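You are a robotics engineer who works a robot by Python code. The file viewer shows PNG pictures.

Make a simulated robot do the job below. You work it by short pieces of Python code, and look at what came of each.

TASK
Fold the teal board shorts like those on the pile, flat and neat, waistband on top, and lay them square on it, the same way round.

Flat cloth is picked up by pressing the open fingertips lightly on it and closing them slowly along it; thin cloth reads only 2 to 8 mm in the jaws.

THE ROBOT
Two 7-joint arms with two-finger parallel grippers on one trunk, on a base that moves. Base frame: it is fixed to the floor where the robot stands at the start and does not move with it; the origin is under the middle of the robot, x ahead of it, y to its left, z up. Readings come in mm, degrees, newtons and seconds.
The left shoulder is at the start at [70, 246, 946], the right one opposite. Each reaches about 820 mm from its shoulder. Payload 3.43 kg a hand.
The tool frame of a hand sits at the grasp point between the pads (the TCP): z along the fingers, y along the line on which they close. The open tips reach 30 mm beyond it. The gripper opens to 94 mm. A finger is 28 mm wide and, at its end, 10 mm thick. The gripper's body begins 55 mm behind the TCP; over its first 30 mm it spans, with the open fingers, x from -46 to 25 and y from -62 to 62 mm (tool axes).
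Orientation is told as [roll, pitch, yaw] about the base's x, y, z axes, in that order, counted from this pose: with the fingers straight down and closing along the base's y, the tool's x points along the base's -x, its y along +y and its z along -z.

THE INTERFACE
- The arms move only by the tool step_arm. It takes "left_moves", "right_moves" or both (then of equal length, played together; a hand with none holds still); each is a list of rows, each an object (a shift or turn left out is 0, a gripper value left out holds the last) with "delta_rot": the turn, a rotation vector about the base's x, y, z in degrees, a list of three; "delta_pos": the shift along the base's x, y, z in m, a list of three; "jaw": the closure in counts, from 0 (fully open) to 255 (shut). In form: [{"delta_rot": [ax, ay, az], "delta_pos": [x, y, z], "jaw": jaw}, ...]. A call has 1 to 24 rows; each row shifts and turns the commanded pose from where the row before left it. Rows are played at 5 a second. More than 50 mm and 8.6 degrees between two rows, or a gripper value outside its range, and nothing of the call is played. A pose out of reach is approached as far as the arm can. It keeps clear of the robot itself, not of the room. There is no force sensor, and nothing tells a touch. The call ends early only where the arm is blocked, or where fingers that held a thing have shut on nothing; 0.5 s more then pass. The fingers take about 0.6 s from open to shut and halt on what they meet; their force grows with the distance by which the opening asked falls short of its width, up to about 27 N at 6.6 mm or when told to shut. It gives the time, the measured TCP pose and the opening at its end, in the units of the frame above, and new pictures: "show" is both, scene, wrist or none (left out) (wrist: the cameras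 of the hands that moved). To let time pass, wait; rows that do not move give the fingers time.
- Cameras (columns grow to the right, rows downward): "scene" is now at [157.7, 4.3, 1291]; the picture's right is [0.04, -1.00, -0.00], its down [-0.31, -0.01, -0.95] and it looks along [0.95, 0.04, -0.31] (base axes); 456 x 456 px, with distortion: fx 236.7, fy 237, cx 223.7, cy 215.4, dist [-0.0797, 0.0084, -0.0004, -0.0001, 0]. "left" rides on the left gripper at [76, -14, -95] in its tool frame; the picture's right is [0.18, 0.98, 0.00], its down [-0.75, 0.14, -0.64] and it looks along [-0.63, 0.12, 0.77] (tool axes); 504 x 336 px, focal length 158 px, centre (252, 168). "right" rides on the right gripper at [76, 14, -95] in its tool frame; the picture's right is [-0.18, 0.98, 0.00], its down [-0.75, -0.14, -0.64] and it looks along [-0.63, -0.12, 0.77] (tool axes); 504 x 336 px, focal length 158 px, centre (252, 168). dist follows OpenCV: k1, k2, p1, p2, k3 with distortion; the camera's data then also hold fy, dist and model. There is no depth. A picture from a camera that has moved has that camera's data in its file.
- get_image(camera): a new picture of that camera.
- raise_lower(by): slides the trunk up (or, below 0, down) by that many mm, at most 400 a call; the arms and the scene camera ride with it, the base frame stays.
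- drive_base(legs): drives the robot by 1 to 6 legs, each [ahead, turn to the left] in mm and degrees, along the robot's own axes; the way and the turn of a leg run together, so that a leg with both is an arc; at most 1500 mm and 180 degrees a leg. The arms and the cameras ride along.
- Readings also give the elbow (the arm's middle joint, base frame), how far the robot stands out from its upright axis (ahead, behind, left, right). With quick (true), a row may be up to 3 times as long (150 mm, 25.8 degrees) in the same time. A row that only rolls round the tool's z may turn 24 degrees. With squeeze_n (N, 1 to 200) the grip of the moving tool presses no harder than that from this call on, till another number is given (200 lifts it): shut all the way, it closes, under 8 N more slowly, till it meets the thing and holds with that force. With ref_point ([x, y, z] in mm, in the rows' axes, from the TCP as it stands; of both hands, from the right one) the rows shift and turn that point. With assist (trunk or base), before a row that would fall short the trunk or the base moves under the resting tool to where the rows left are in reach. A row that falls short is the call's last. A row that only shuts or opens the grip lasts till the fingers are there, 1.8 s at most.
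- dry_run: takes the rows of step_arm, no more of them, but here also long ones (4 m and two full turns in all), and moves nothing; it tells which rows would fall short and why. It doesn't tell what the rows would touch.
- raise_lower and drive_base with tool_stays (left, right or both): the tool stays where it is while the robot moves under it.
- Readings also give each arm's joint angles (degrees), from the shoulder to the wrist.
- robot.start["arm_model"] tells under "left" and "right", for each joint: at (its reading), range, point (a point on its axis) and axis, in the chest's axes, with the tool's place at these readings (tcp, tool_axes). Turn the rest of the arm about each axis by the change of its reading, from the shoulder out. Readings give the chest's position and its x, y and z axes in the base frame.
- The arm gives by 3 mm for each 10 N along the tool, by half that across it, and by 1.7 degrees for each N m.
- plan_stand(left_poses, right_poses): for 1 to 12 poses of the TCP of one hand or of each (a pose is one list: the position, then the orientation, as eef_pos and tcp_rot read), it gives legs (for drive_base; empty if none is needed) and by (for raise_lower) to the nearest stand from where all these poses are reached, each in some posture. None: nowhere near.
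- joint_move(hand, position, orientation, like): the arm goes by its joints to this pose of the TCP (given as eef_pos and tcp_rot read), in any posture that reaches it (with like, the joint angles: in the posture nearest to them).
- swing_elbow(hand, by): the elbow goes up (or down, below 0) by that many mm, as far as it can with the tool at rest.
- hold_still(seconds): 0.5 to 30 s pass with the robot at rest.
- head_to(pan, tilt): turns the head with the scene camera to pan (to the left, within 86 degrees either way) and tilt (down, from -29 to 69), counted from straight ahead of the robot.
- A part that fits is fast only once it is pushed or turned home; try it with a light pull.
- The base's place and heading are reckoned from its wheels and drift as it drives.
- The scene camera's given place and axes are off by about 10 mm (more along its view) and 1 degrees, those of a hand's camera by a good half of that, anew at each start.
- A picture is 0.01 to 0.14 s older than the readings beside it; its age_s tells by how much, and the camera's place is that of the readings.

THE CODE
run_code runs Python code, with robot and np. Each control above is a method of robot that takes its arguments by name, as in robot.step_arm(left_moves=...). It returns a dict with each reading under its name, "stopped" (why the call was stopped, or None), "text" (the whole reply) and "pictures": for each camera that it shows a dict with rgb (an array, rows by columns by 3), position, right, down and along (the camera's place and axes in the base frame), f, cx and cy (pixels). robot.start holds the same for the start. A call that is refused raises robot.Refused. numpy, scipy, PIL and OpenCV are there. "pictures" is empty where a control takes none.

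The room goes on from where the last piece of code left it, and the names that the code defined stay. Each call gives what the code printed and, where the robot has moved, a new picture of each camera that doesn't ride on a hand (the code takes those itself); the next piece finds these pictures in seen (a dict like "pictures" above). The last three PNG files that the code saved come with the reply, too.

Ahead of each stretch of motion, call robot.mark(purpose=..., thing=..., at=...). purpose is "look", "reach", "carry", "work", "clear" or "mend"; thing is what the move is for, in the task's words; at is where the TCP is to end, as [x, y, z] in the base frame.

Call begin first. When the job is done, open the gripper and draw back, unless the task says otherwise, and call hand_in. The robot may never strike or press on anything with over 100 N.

Request:
begin()

```text
The code runs in /workdir/runs/start0.
time: 0.0
left_eef_pos: [487.4, 86.0, 1169.7]
left_tcp_rot: [0.0, -0.1, -0.3]
left_opening: 94.0
left_joint angles: [153.8, -4.5, 31.0, 40.9, 51.9, -150.7, 87.7]
left_elbow: [220.0, 208.0, 1193.0]
right_eef_pos: [381.3, -186.3, 1168.5]
right_tcp_rot: [0.1, -0.1, 0.1]
right_opening: 94.0
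right_joint angles: [162.4, 32.4, 60.8, 80.2, 31.3, -154.8, 110.6]
right_elbow: [162.0, -380.0, 1188.0]
trunk travel left (down, up): [-526.0, 314.0]
robot x, y, heading: [3.6, -1.5, 0.2]
stands out: [540.0, 270.0, 310.0, 460.0]
chest position: [0.1, -0.1, 950.7]
chest axes: [[1.0, 0.0, -0.0001], [0.0, 1.0, 0.0001], [0.0001, -0.0001, 1.0]]
head pan, tilt: [2.3, 18.3]
at 0 s; pictures: scene
```

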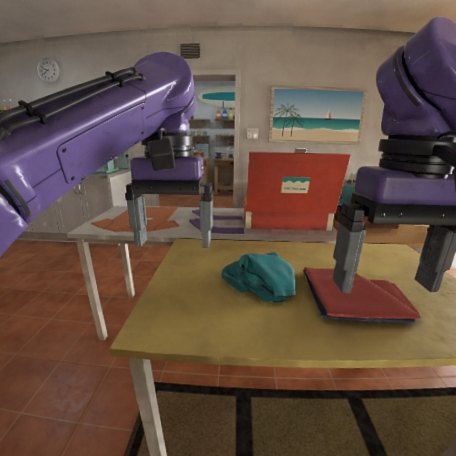

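```python
from PIL import Image
import cv2
print(robot.start.keys())
print(robot.start['arm_model'])
def save(p,name,scale=2):
    im=Image.fromarray(np.asarray(p['rgb']).astype(np.uint8))
    im=im.resize((im.width*scale,im.height*scale),Image.LANCZOS)
    im.save(name)
for c in ['scene','left','right']:
    r=robot.get_image(camera=c)
    p=r['pictures'][c]
    print(c,{k:v for k,v in p.items() if k!='rgb'})
    save(p,c+'.png')
```

```text
dict_keys(['stopped', 'text', 'time', 'left_eef_pos', 'left_tcp_rot', 'left_opening', 'left_joint angles', 'left_elbow', 'right_eef_pos', 'right_tcp_rot', 'right_opening', 'right_joint angles', 'right_elbow', 'trunk travel left (down, up)', 'robot x, y, heading', 'stands out', 'chest position', 'chest axes', 'head pan, tilt', 'pictures', 'arm_model'])
{'left': {'at': [153.84, -4.52, 30.96, 40.88, 51.85, -150.69, 87.7], 'range': [[-66.0, 170.0], [-23.0, 147.0], [-147.0, 147.0], [2.0, 144.0], [-164.0, 164.0], [-164.0, 164.0], [-172.0, 172.0]], 'point': [[69.9, 177.1, -4.9], [69.9, 246.4, -4.9], [108.1, 239.5, 72.8], [219.4, 208.3, 241.9], [299.3, 176.0, 311.9], [486.8, 86.1, 404.1], [486.9, 86.1, 349.1]], 'axis': [[0.0, -1.0, 0.0001], [-0.8976, 0.0, 0.4407], [-0.4394, 0.0787, -0.8949], [0.4915, 0.8549, -0.1661], [-0.8243, 0.3952, -0.4054], [-0.8665, -0.0306, 0.4982], [-0.0023, -0.0003, 1.0]], 'slides': [False, False, False, False, False, False, False], 'tcp': [487.2, 86.2, 214.1], 'tool_axes': [[-1.0, 0.0049, -0.0022], [0.0049, 1.0, 0.0003], [0.0023, 0.0003, -1.0]]}, 'right': {'at': [162.39, 32.39, 60.78, 80.2, 31.26, -154.8, 110.56], 'range': [[-66.0, 170.0], [-23.0, 147.0], [-147.0, 147.0], [2.0, 144.0], [-164.0, 164.0], [-164.0, 164.0], [-172.0, 172.0]], 'point': [[69.9, -177.0, -4.9], [69.9, -246.2, -4.9], [92.1, -292.7, 65.0], [161.8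, -379.4, 237.0], [234.9, -330.8, 305.1], [380.7, -186.4, 403.0], [380.8, -186.3, 348.0]], 'axis': [[0.0, -1.0, 0.0001], [0.9532, 0.0, -0.3024], [0.2554, -0.5356, 0.8049], [-0.7528, 0.4123, 0.5132], [0.6413, 0.6351, 0.4306], [0.8114, 0.3059, -0.4981], [0.002, 0.0016, -1.0]], 'slides': [False, False, False, False, False, False, False], 'tcp': [381.1, -186.1, 213.0], 'tool_axes': [[-1.0, -0.0012, -0.002], [-0.0012, 1.0, 0.0016], [0.002, 0.0016, -1.0]]}}
scene {'position': array([ 157.7,    4.3, 1291. ]), 'right': array([ 4.080e-02, -9.992e-01, -1.000e-04]), 'down': array([-0.3136, -0.0127, -0.9495]), 'along': array([ 0.9487,  0.0388, -0.3139]), 'f': 236.7, 'cx': 223.7, 'cy': 215.4, 'fy': 237.0, 'dist': array([-0.0797,  0.0084, -0.0004, -0.0001,  0.    ]), 'model': 'radial', 'age_s': 0.051}
left {'position': array([ 410.2,   71.7, 1263.8]), 'right': array([-0.1792,  0.9838, -0.0011]), 'down': array([0.7524, 0.1378, 0.6442]), 'along': array([ 0.634 ,  0.1146, -0.7649]), 'f': 157.6, 'cx': 252.0, 'cy': 168.0, 'age_s': 0.032}
right {'position': array([ 304.9, -172.6, 1263.6]), 'right': array([0.1832, 0.983 , 0.001 ]), 'down': array([ 0.7522, -0.1408,  0.6438]), 'along': array([ 0.633 , -0.1172, -0.7652]), 'f': 157.6, 'cx': 252.0, 'cy': 168.0, 'age_s': 0.042}
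at 0 s; pictures: scene.png, left.png, right.png
```

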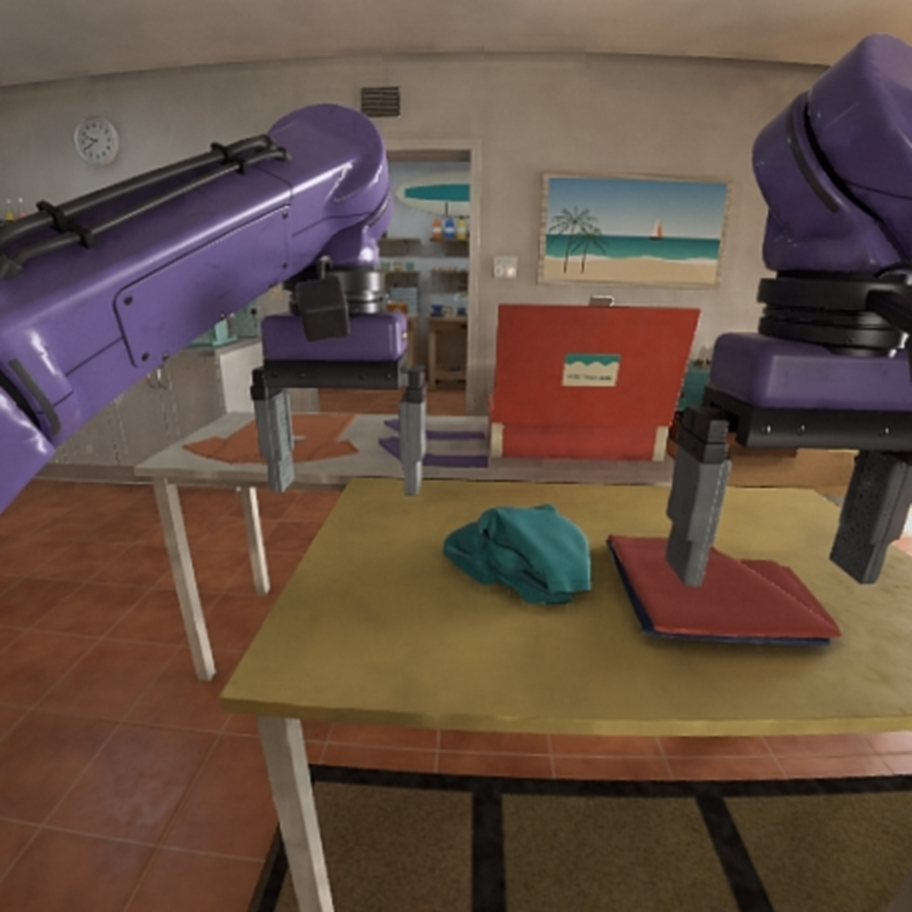

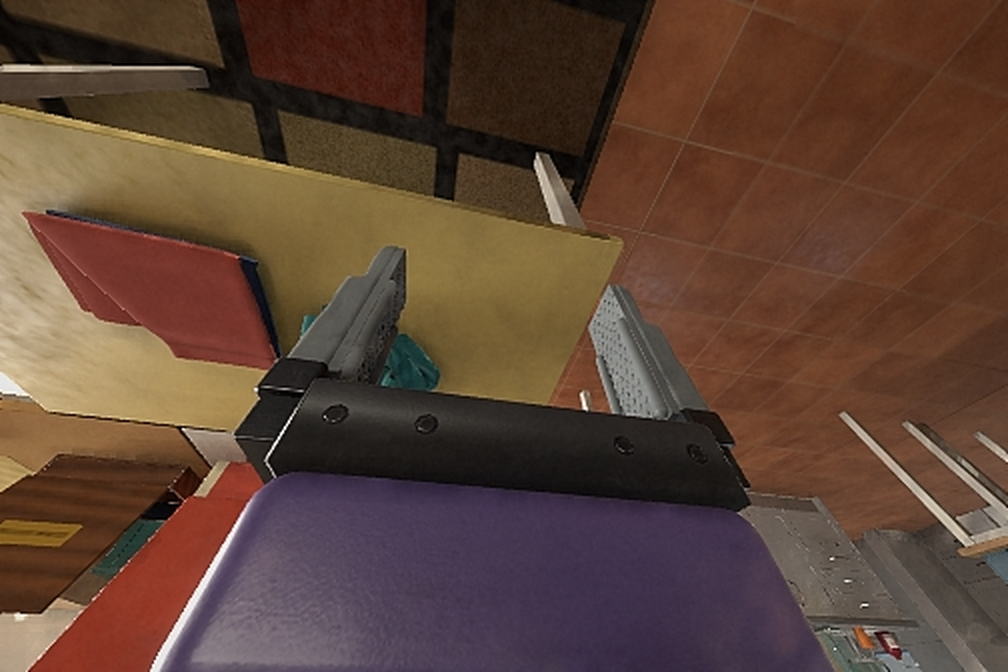

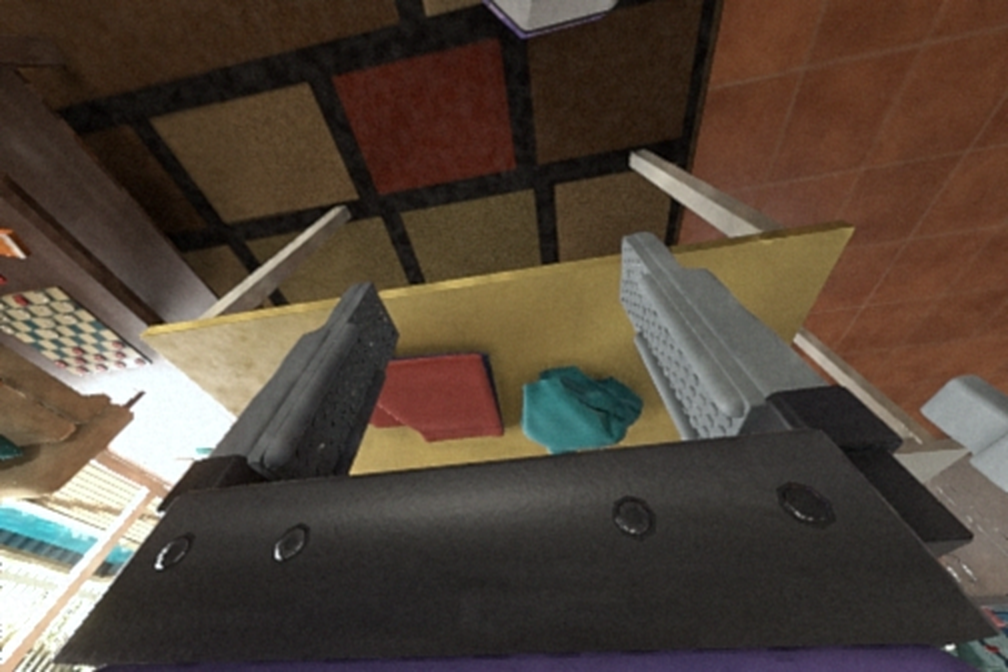

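```python
P0={c:robot.get_image(camera=c)['pictures'][c] for c in ['scene','left','right']}
def ray(p,u,v):
    fy=p.get('fy',p['f'])
    if 'dist' in p and p['dist'] is not None:
        K=np.array([[p['f'],0,p['cx']],[0,fy,p['cy']],[0,0,1]])
        xy=cv2.undistortPointsIter(np.array([[[u,v]]],float),K,np.array(p['dist'],float),None,None,(3,50,1e-9))[0,0]
    else:
        xy=[(u-p['cx'])/p['f'],(v-p['cy'])/fy]
    d=np.array(p['along'])+xy[0]*np.array(p['right'])+xy[1]*np.array(p['down'])
    return np.array(p['position'],float),d/np.linalg.norm(d)
def onz(p,u,v,z):
    o,d=ray(p,u,v); return o+d*(z-o[2])/d[2]
def proj(p,X):
    X=np.atleast_2d(np.array(X,float))-np.array(p['position'])
    z=X@np.array(p['along']); x=X@np.array(p['right'])/z; y=X@np.array(p['down'])/z
    if 'dist' in p and p['dist'] is not None:
        k1,k2,p1,p2,k3=p['dist']; r2=x*x+y*y; s=1+k1*r2+k2*r2*r2+k3*r2**3
        x,y=x*s+2*p1*x*y+p2*(r2+2*x*x), y*s+p1*(r2+2*y*y)+2*p2*x*y
    return np.stack([p['cx']+p['f']*x,p['cy']+p.get('fy',p['f'])*y],-1)
def tri(obs):
    A=np.zeros((3,3));b=np.zeros(3);R=[]
    for p,u,v in obs:
        o,d=ray(p,u,v);M=np.eye(3)-np.outer(d,d);A+=M;b+=M@o;R.append((o,M))
    X=np.linalg.solve(A,b)
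    return X.round(1),[round(float(np.linalg.norm(M@(X-o))),1) for o,M in R]
S,L,R=P0['scene'],P0['left'],P0['right']
print('corner',tri([(S,110.5,349),(L,311.5,119.5),(R,426.5,113.5)]))
print(tri([(S,110.5,349),(R,426.5,113.5)]),tri([(S,110.5,349),(L,311.5,119.5)]))
print('pile far-left',tri([(S,305,268),(L,139,183),(R,251.5,217.5)]))
print('pile near-left',tri([(S,325,315),(L,121,128.5),(R,241,177)]))
print('pile near-right',tri([(S,420,317),(L,11.5,106)]))
def crop(p,box,name,scale=6):
    im=Image.fromarray(np.asarray(p['rgb']).astype(np.uint8)).crop(box)
    im.resize((im.width*scale,im.height*scale),Image.BICUBIC).save(name)
crop(S,(210,235,440,335),'a.png',5)
crop(L,(0,90,160,200),'b.png',6)
crop(R,(170,160,340,240),'c.png',6)
```

```text
corner (array([563.6, 286. , 816.9]), [7.2, 8.3, 2.4])
(array([571.6, 300.4, 805.1]), [0.9, 0.9]) (array([567. , 289. , 809.1]), [7.5, 7.5])
pile far-left (array([ 930. , -280.4,  840.1]), [15.7, 11.2, 19.6])
pile near-left (array([ 701.7, -278.7,  819. ]), [16.1, 7.1, 12.4])
pile near-right (array([ 655.4, -506.8,  849.9]), [4.9, 4.9])
at 0 s; pictures: a.png, b.png, c.png
```

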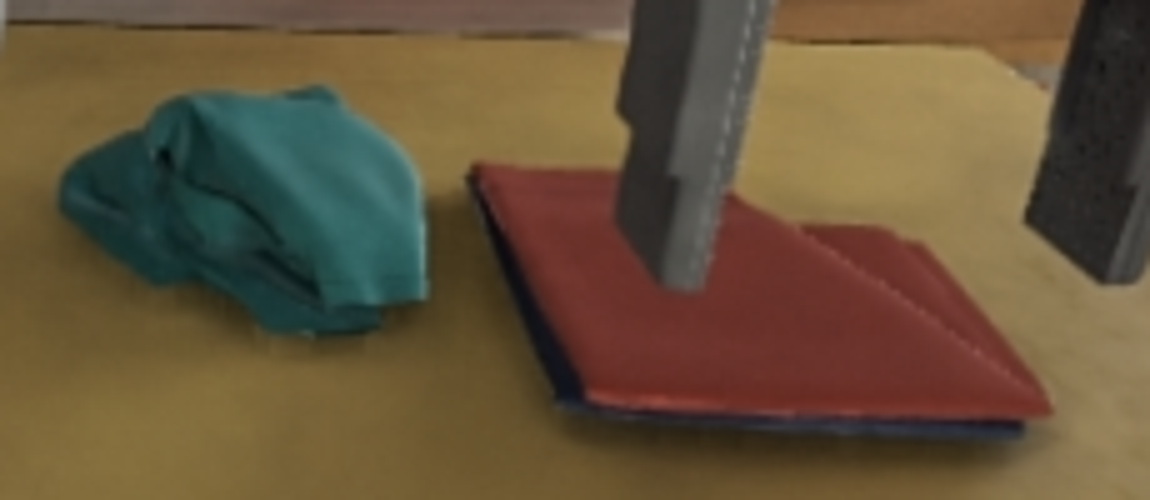

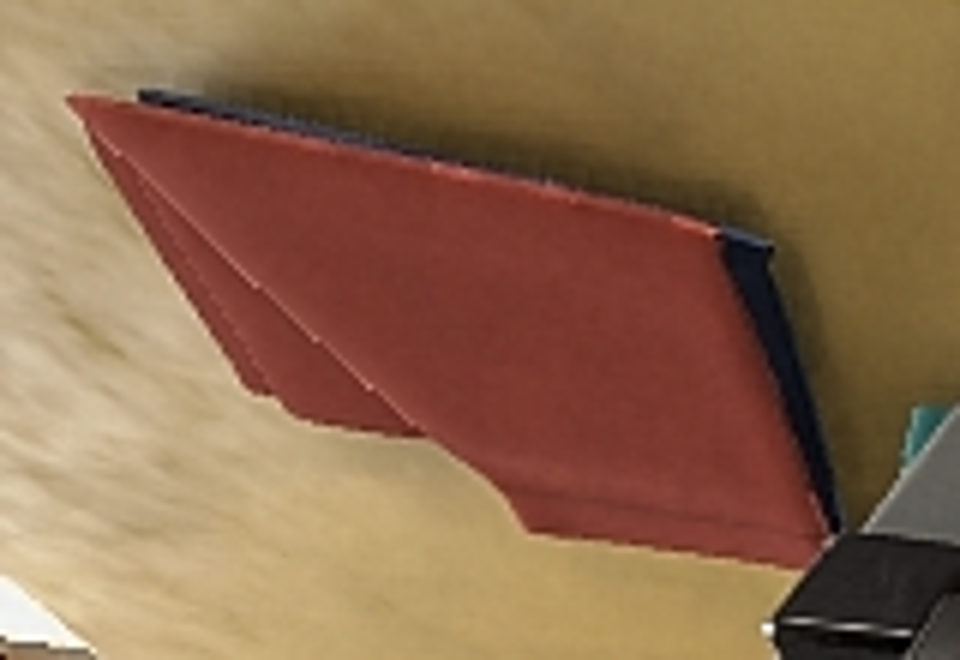

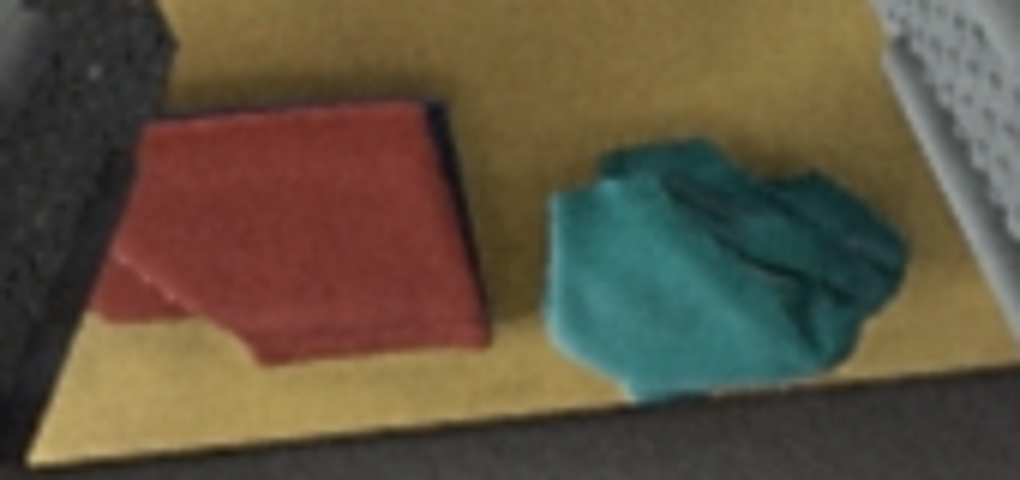

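```python
def topview(p,z,x0,x1,y0,y1,s=1.0,grid=50,interp=cv2.INTER_CUBIC):
    # picture: up = +x, right = -y
    xs=np.arange(x1,x0,-1/s); ys=np.arange(y1,y0,-1/s)
    XX,YY=np.meshgrid(xs,ys,indexing='ij')
    X=np.stack([XX.ravel(),YY.ravel(),np.full(XX.size,z)],-1)
    uv=proj(p,X).reshape(len(xs),len(ys),2).astype(np.float32)
    dep=((X-np.array(p['position']))@np.array(p['along'])).reshape(len(xs),len(ys))
    im=cv2.remap(np.asarray(p['rgb']).astype(np.uint8),uv[...,0],uv[...,1],interp)
    im[dep<20]=0
    im=np.ascontiguousarray(im)
    if grid:
        for x in np.arange(np.ceil(x0/grid)*grid,x1,grid):
            r=int((x1-x)*s); cv2.putText(im,str(int(x)),(2,r+4),0,0.4,(255,255,255),1)
            for y in np.arange(np.ceil(y0/grid)*grid,y1,grid):
                c=int((y1-y)*s); cv2.drawMarker(im,(c,r),(255,255,255),0,5,1)
        for y in np.arange(np.ceil(y0/grid)*grid,y1,grid):
            c=int((y1-y)*s); cv2.putText(im,str(int(y)),(c-14,12),0,0.4,(255,255,255),1)
    return im
for n,p in zip('abc',[S,L,R]):
    Image.fromarray(topview(p,820,520,1300,-1000,380,0.9,100)).save(n+'.png')
```

```text
at 0 s; pictures: a.png, b.png, c.png
```

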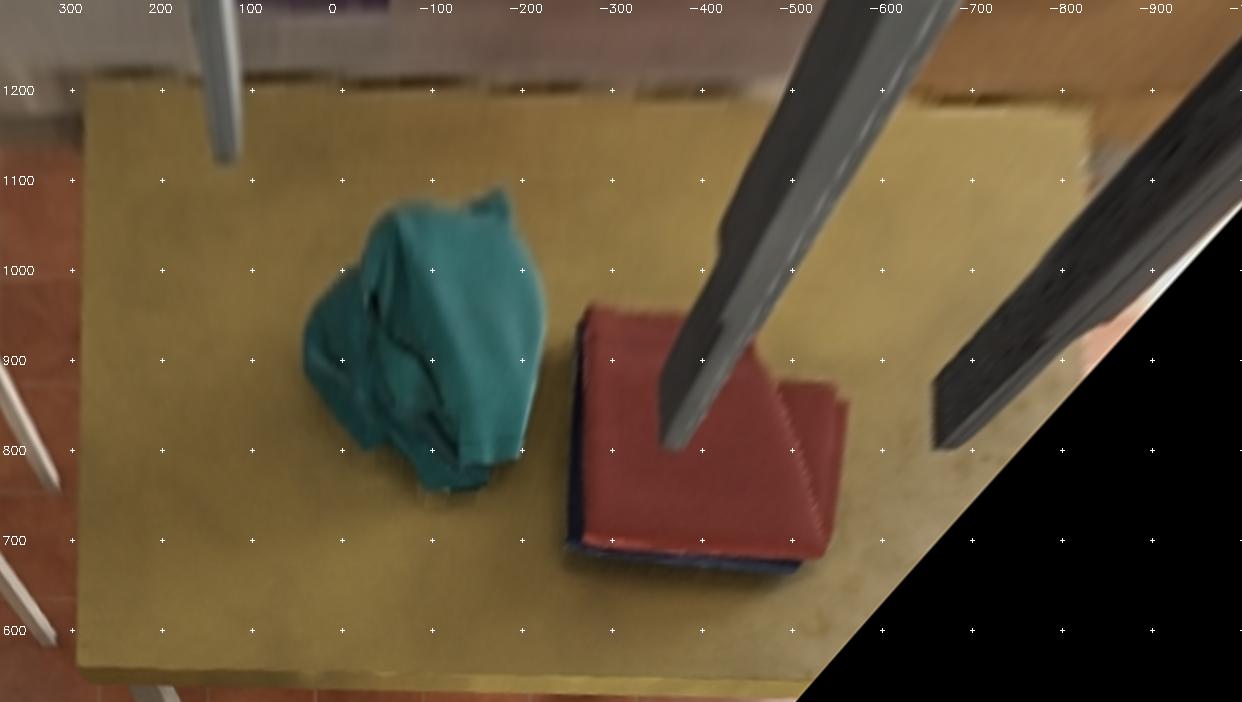

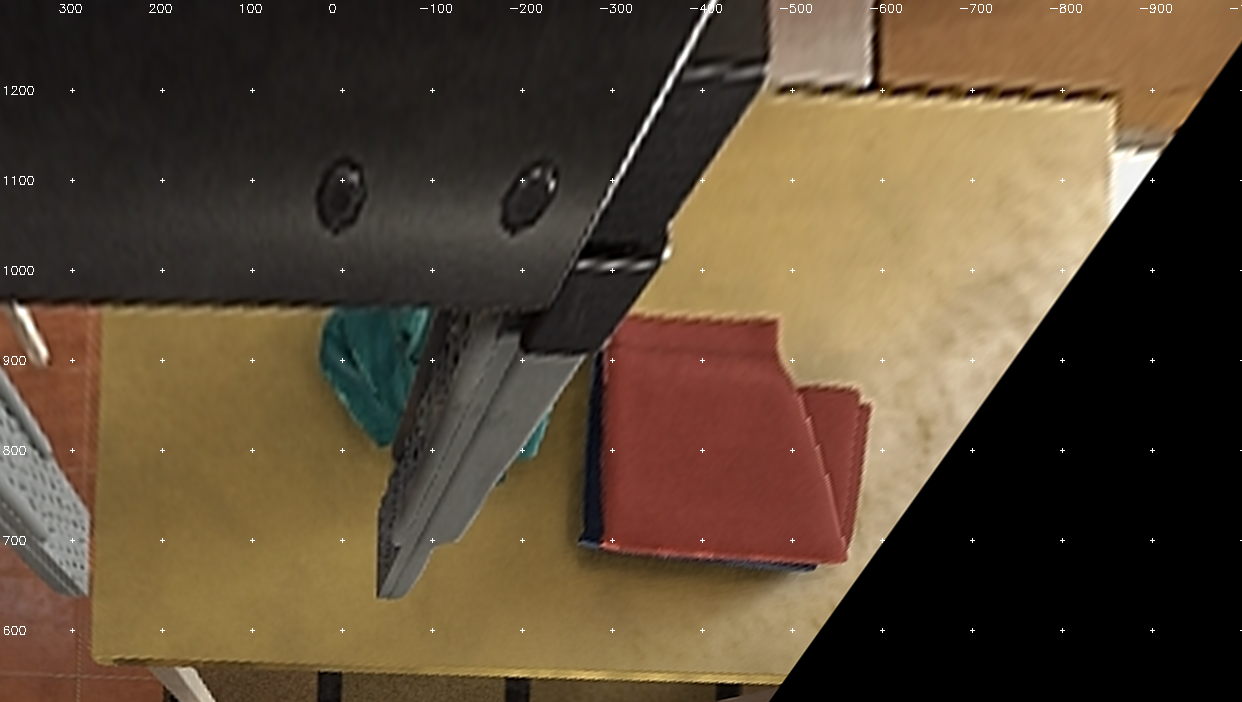

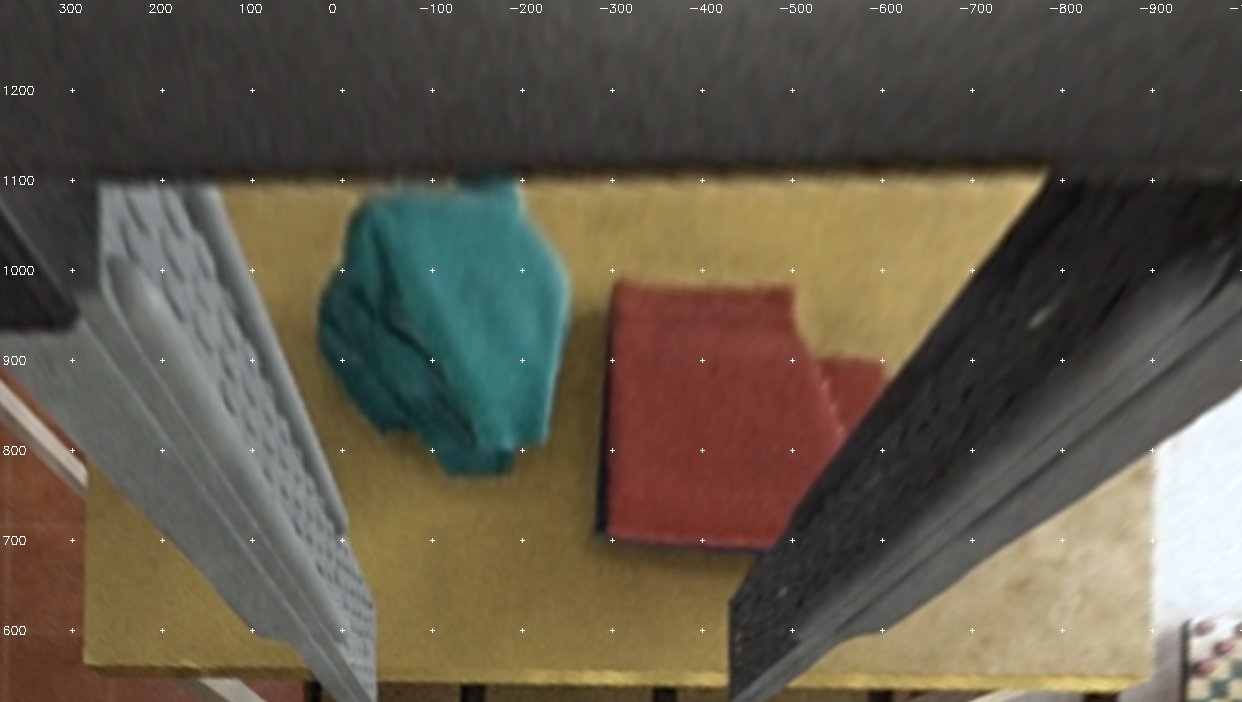

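```python
from scipy.spatial.transform import Rotation as Rot
R0=np.diag([-1.,1,-1])
def rpy2R(rpy): return Rot.from_euler('xyz',rpy,degrees=True).as_matrix()@R0
def R2rpy(R): return Rot.from_matrix(R@R0.T).as_euler('xyz',degrees=True)
ST=dict(robot.start)
def upd(r):
    global ST
    for k,v in r.items():
        if k not in('pictures',): ST[k]=v
    return r
def show(r=None):
    r=r or ST
    print('t',r.get('time'),'stopped',r.get('stopped'))
    for h in('left','right'):
        print(h,r[h+'_eef_pos'],r[h+'_tcp_rot'],'open',r[h+'_opening'],'elbow',r[h+'_elbow'],'q',r[h+'_joint angles'])
    print('base',r['robot x, y, heading'],'chest',r['chest position'],'out',r['stands out'])
robot.mark(purpose='reach',thing='teal board shorts',at=[780,20,1170])
r=upd(robot.drive_base(legs=[[150,-28],[150,28]])); show()
robot.mark(purpose='look',thing='teal board shorts',at=list(ST['left_eef_pos']))
r=upd(robot.head_to(pan=-5,tilt=48))
P1={c:robot.get_image(camera=c)['pictures'][c] for c in ['scene','left','right']}
for c in P1: save(P1[c],c+'.png')
```

```text
t 3.8 stopped None
left [767.9, 30.6, 1170.1] [0.1, -0.1, 1.2] open 94.0 elbow [497.0, 146.0, 1192.0] q [153.8, -4.6, 30.9, 40.8, 52.1, -150.9, 87.9]
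right [669.5, -244.4, 1169.0] [0.1, -0.1, 1.6] open 94.0 elbow [455.0, -443.0, 1188.0] q [162.6, 32.3, 60.5, 80.1, 31.3, -154.7, 110.3]
base [284.8, -66.8, 1.5] chest [283.3, -68.2, 950.7] out [540.0, 270.0, 310.0, 460.0]
at 5 s; pictures: scene, scene.png, left.png, right.png
```

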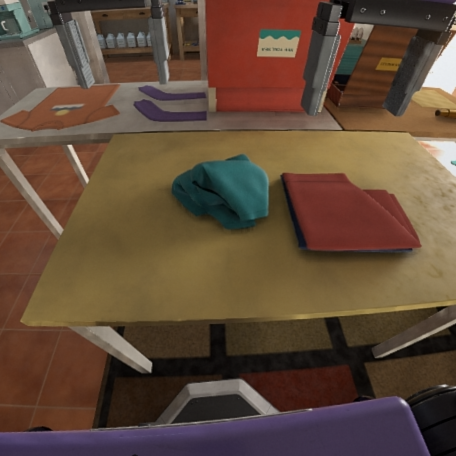

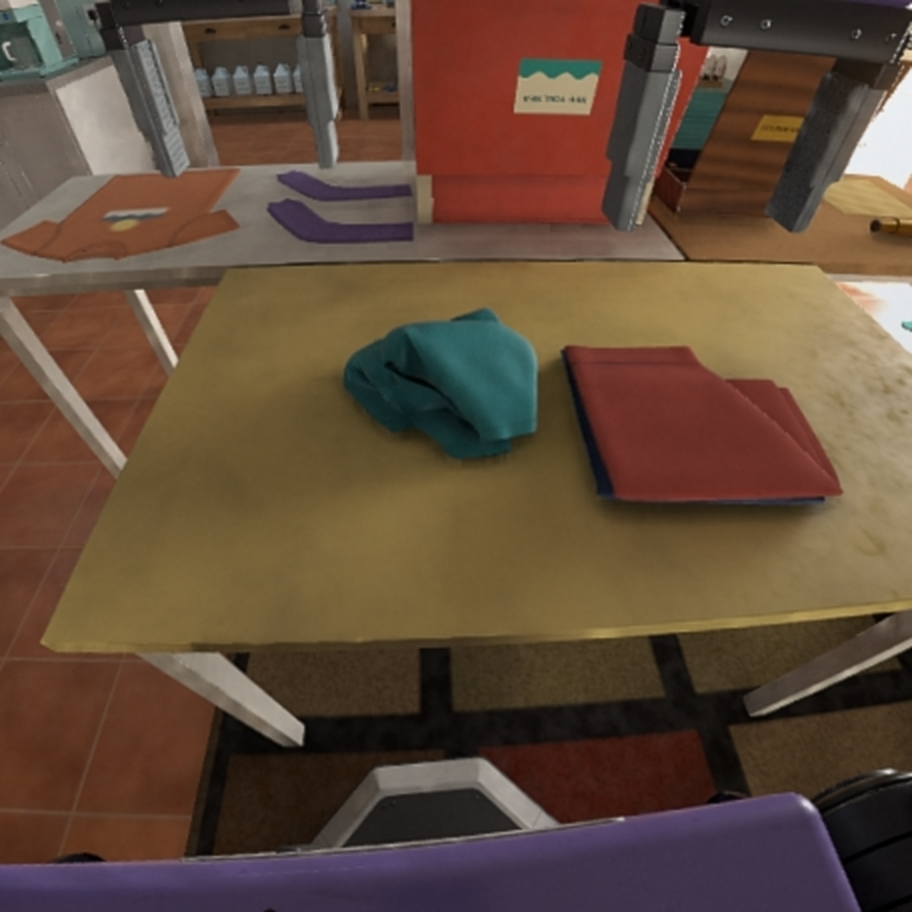

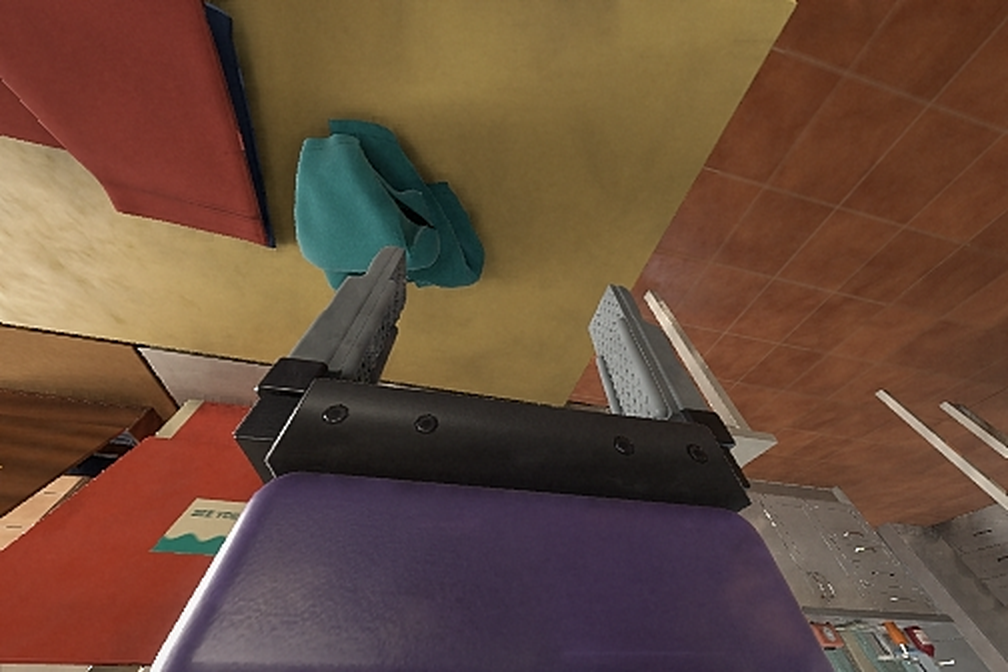

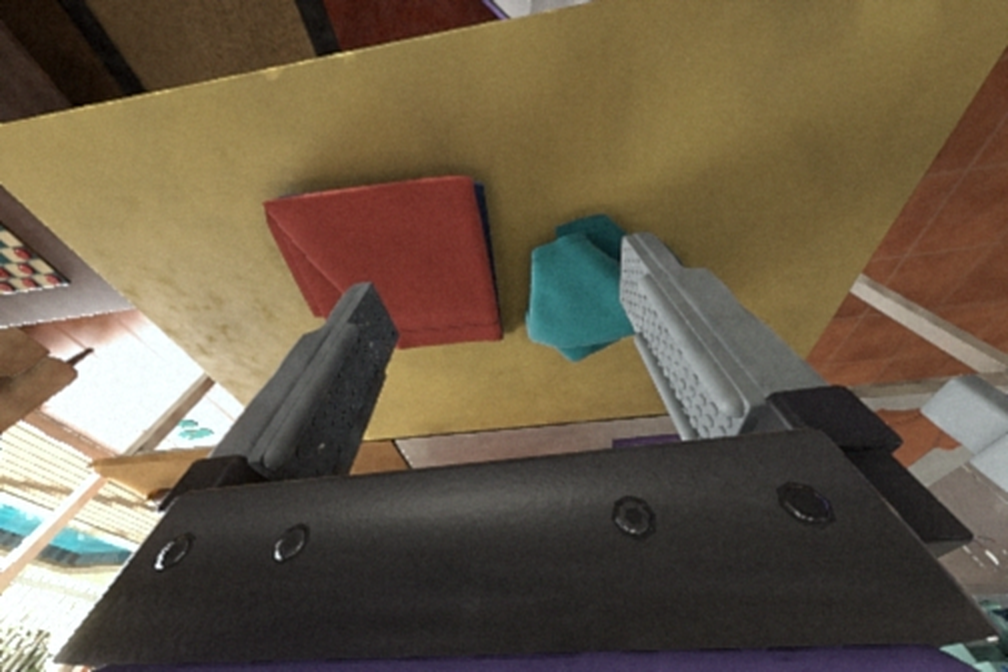

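```python
def crop(p,box,name,scale=6,gain=1.0,rot=False,ticks=True,gamma=1.0):
    a=np.asarray(p['rgb']).astype(np.float32)
    a=np.clip((a/255.)**gamma*255*gain,0,255).astype(np.uint8)
    im=Image.fromarray(a).crop(box)
    im=np.array(im.resize((im.width*scale,im.height*scale),Image.BICUBIC))
    if rot: im=np.ascontiguousarray(im[::-1,::-1])
    H,W=im.shape[:2]
    if ticks:
        st=10 if scale>=5 else 20
        for u in range((box[0]//st+1)*st,box[2],st):
            c=int((u-box[0]+0.5)*scale); c=W-c if rot else c
            cv2.line(im,(c,0),(c,6),(255,255,255),1); cv2.putText(im,str(u),(c-12,18),0,0.4,(255,255,255),1)
        for v in range((box[1]//st+1)*st,box[3],st):
            c=int((v-box[1]+0.5)*scale); c=H-c if rot else c
            cv2.line(im,(0,c),(6,c),(255,255,255),1); cv2.putText(im,str(v),(8,c+4),0,0.4,(255,255,255),1)
    Image.fromarray(im).save(name)
crop(P1['scene'],(165,145,280,240),'a.png',9,1.7)
crop(P1['left'],(140,50,250,150),'b.png',9,1.8,rot=True)
crop(P1['right'],(255,100,350,190),'c.png',9,1.5,rot=True)
```

```text
at 5 s; pictures: a.png, b.png, c.png
```

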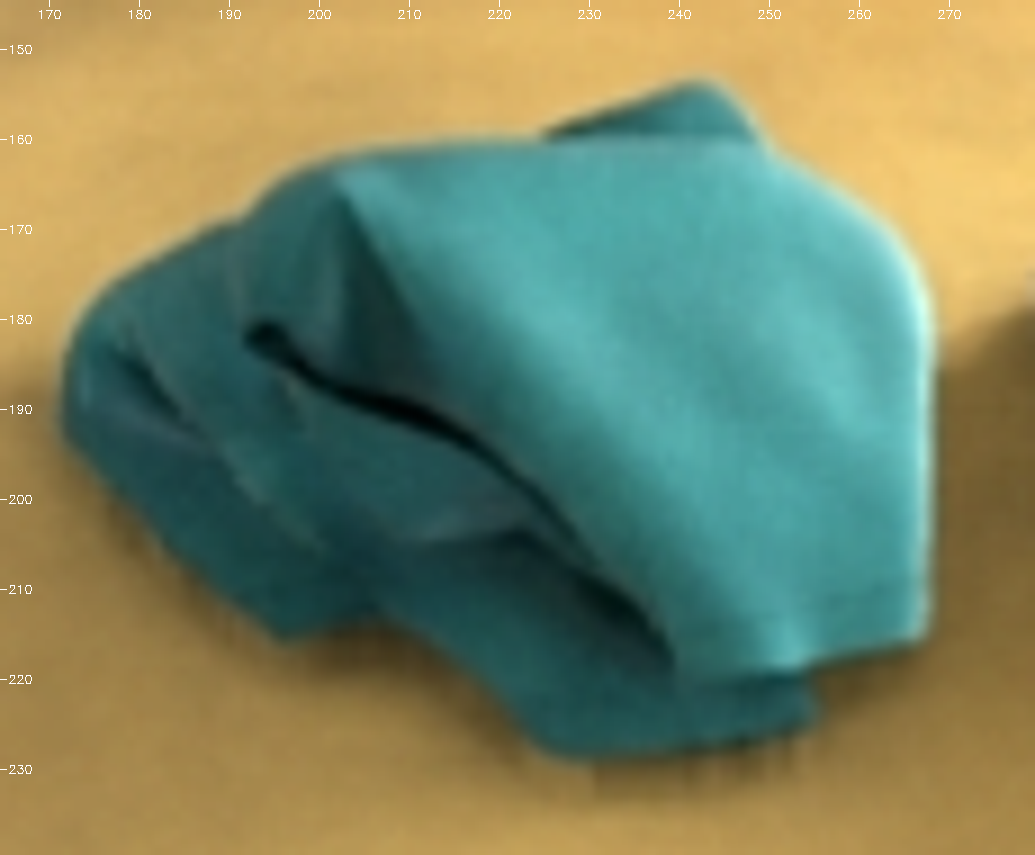

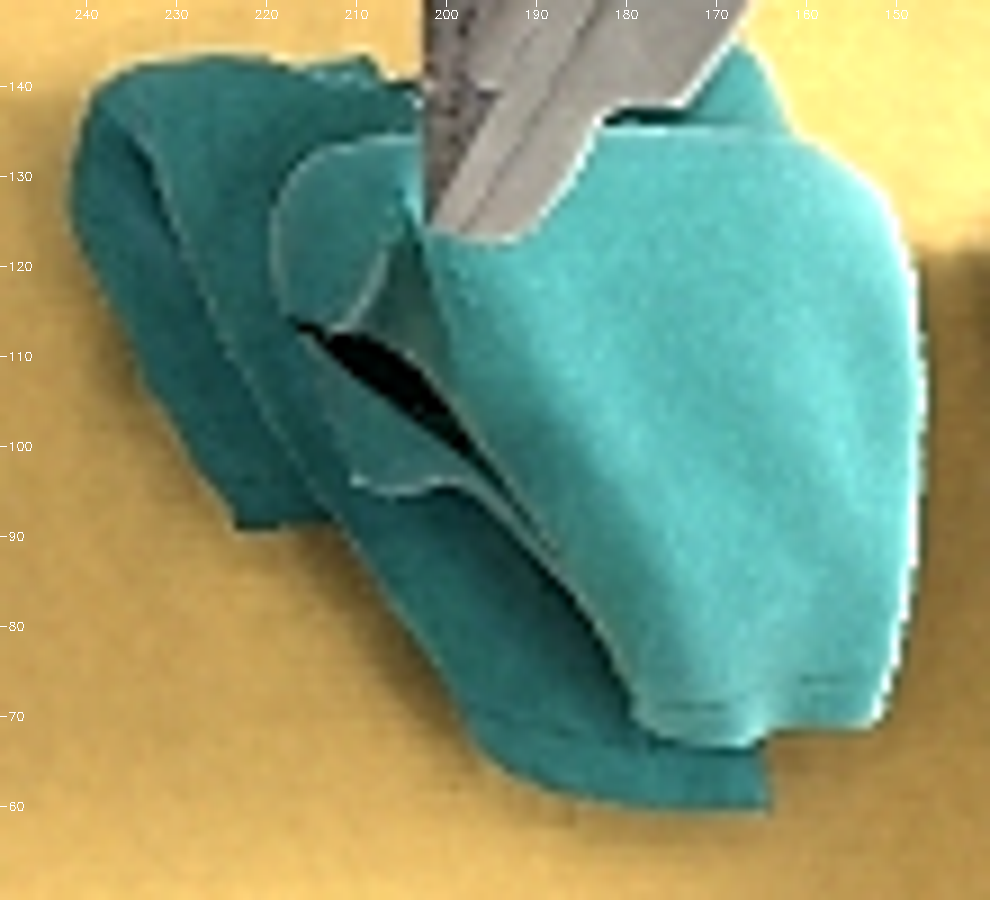

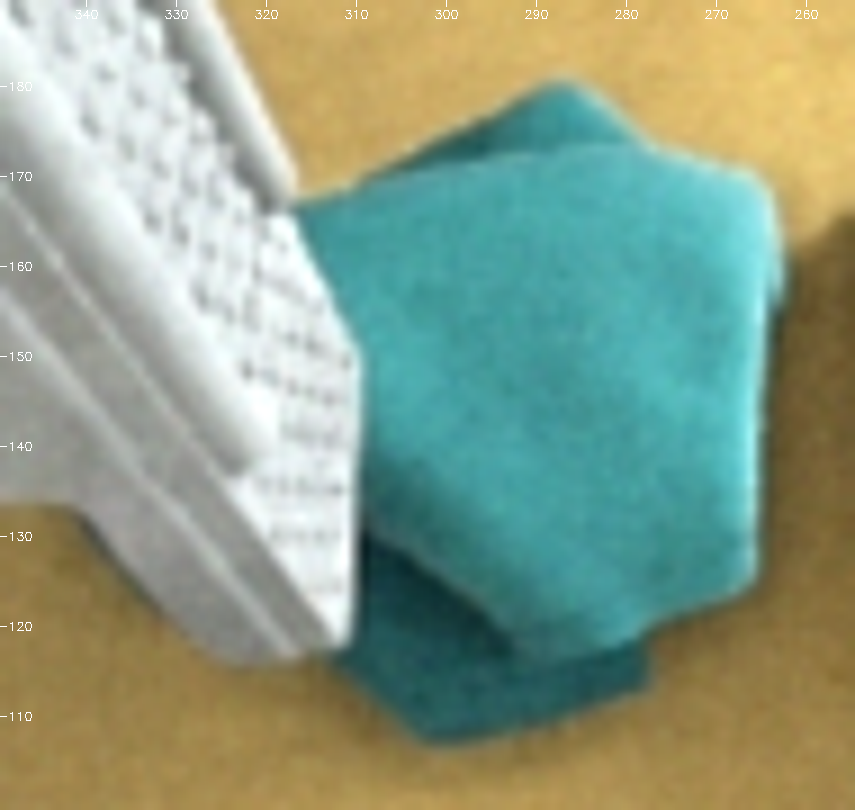

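```python
crop(P1['scene'],(272,160,432,262),'a.png',7,1.6)
crop(P1['left'],(0,0,150,135),'b.png',7,1.6)
crop(P1['right'],(125,78,262,185),'c.png',7,1.4)
for c in P1: print(c,{k:v for k,v in P1[c].items() if k!='rgb'})
```

```text
scene {'position': array([ 422.4,  -72.1, 1238.9]), 'right': array([-6.100e-02, -9.981e-01, -1.000e-04]), 'down': array([-0.7417,  0.0454, -0.6692]), 'along': array([ 0.668 , -0.0408, -0.7431]), 'f': 236.7, 'cx': 223.7, 'cy': 215.4, 'fy': 237.0, 'dist': array([-0.0797,  0.0084, -0.0004, -0.0001,  0.    ]), 'model': 'radial', 'age_s': 0.031}
left {'position': array([ 691.5,   14.6, 1264. ]), 'right': array([-2.051e-01,  9.788e-01, -9.000e-04]), 'down': array([0.7489, 0.1576, 0.6436]), 'along': array([ 0.6302,  0.1313, -0.7653]), 'f': 157.6, 'cx': 252.0, 'cy': 168.0, 'age_s': 0.045}
right {'position': array([ 592.9, -232.5, 1263.8]), 'right': array([0.157 , 0.9876, 0.0012]), 'down': array([ 0.7556, -0.1209,  0.6437]), 'along': array([ 0.6359, -0.1001, -0.7653]), 'f': 157.6, 'cx': 252.0, 'cy': 168.0, 'age_s': 0.055}
at 5 s; pictures: a.png, b.png, c.png
```

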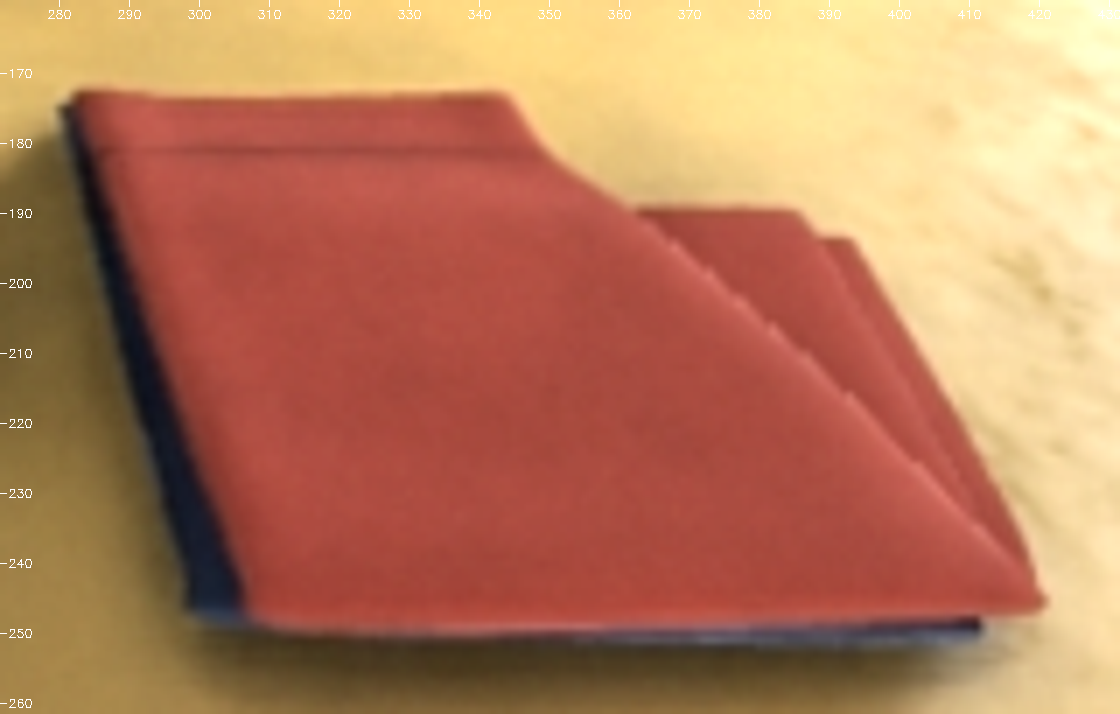

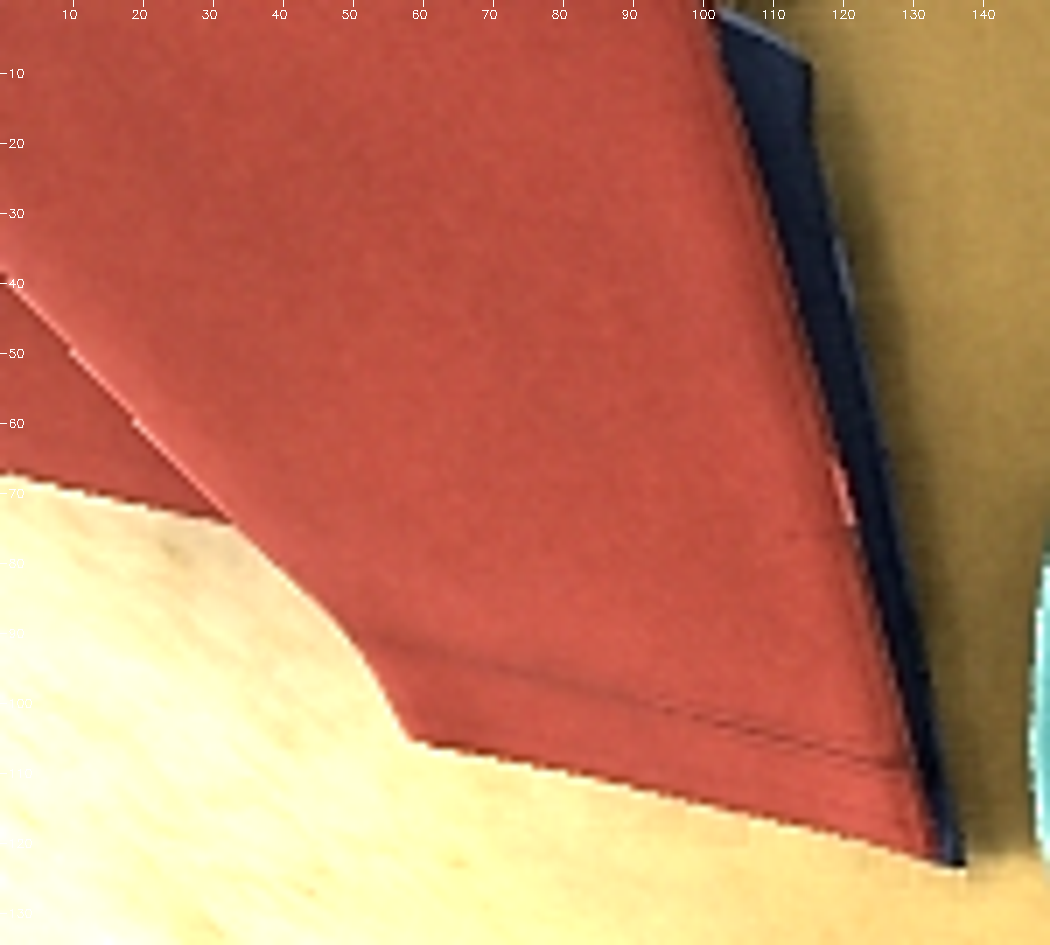

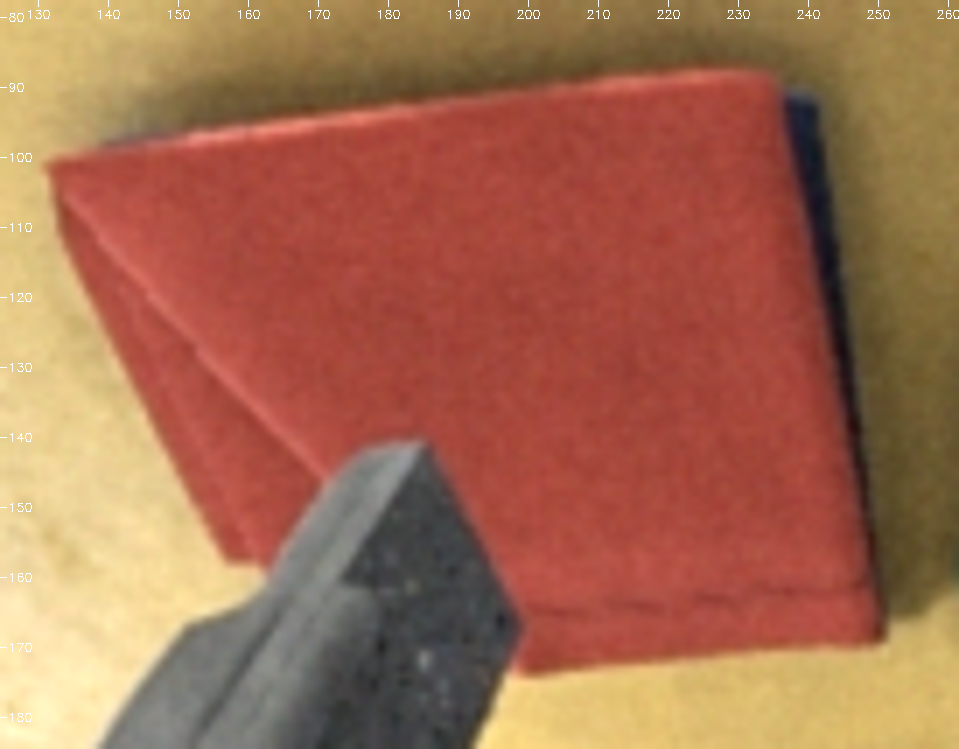

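```python
crop(P0['scene'],(295,255,432,330),'a.png',8,1.6)
crop(P0['left'],(0,95,150,195),'b.png',7,1.6)
crop(P0['right'],(175,165,330,235),'c.png',7,1.4)
```

```text
at 5 s; pictures: a.png, b.png, c.png
```

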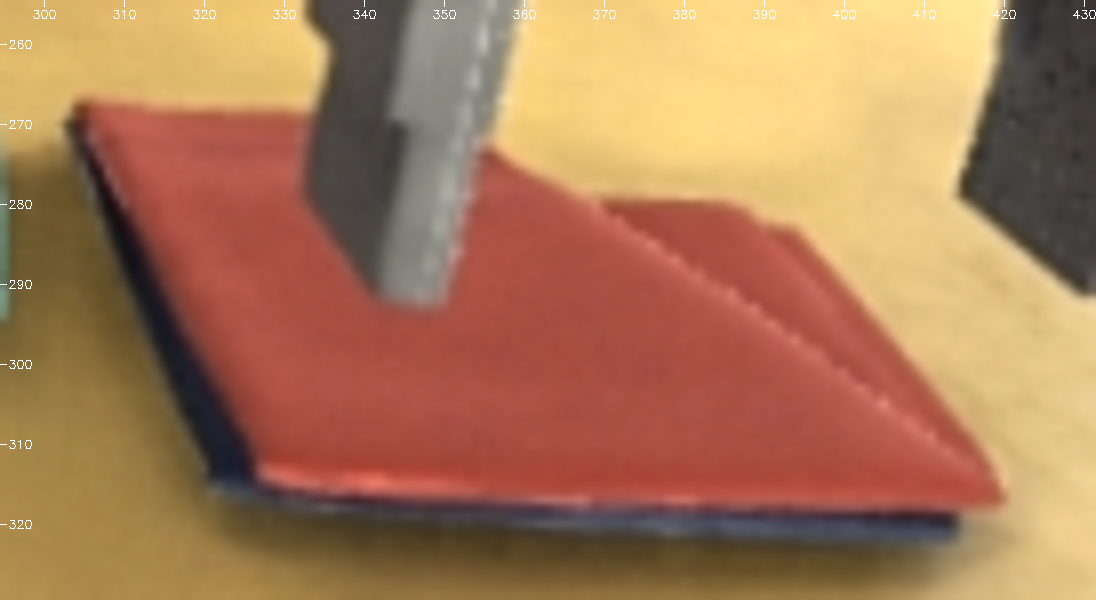

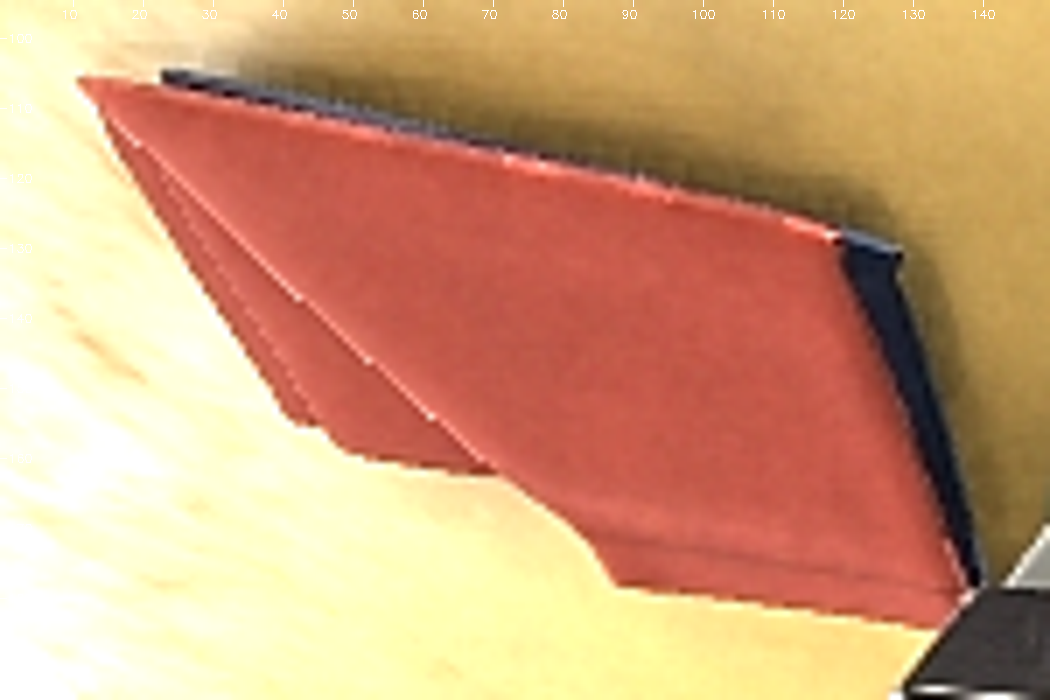

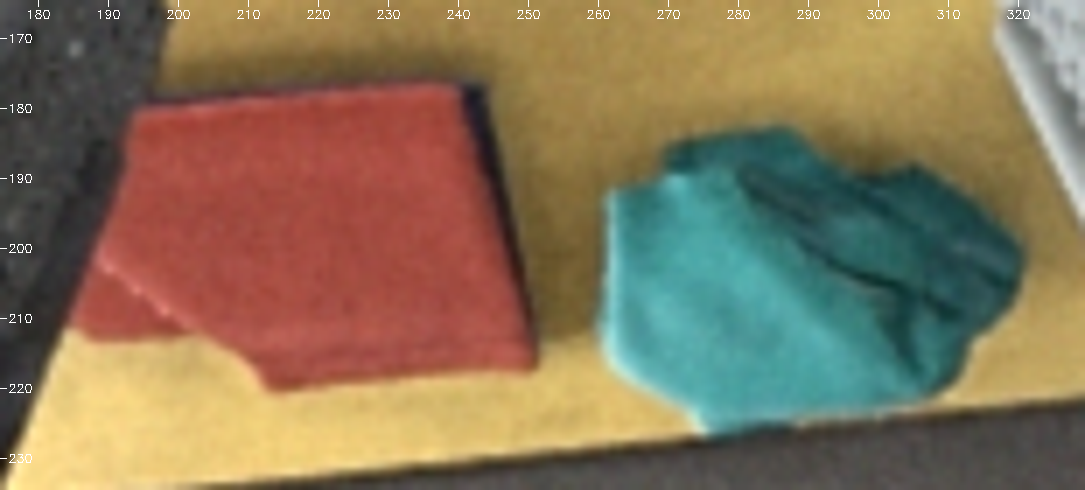

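```python
def overlay(p,X,box,name,scale=6,gain=1.3,rot=False):
    crop(p,box,name,scale,gain,False)
    im=np.array(Image.open(name))
    for u,v in proj(p,X):
        cv2.drawMarker(im,(int((u-box[0])*scale),int((v-box[1])*scale)),(255,0,0),0,12,1)
    if rot: im=im[::-1,::-1]
    Image.fromarray(im).save(name)
for h,n in(('left','a'),('right','b')):
    Rt=rpy2R(ST[h+'_tcp_rot']); t=np.array(ST[h+'_eef_pos'])
    X=[t+Rt@np.array([x,y,30]) for x in(-14,14) for y in(-57,-47,47,57)]
    overlay(P0[h] if 0 else P1[h],X,(165,105,345,215),n+'.png',6)
```

```text
at 5 s; pictures: a.png, b.png
```

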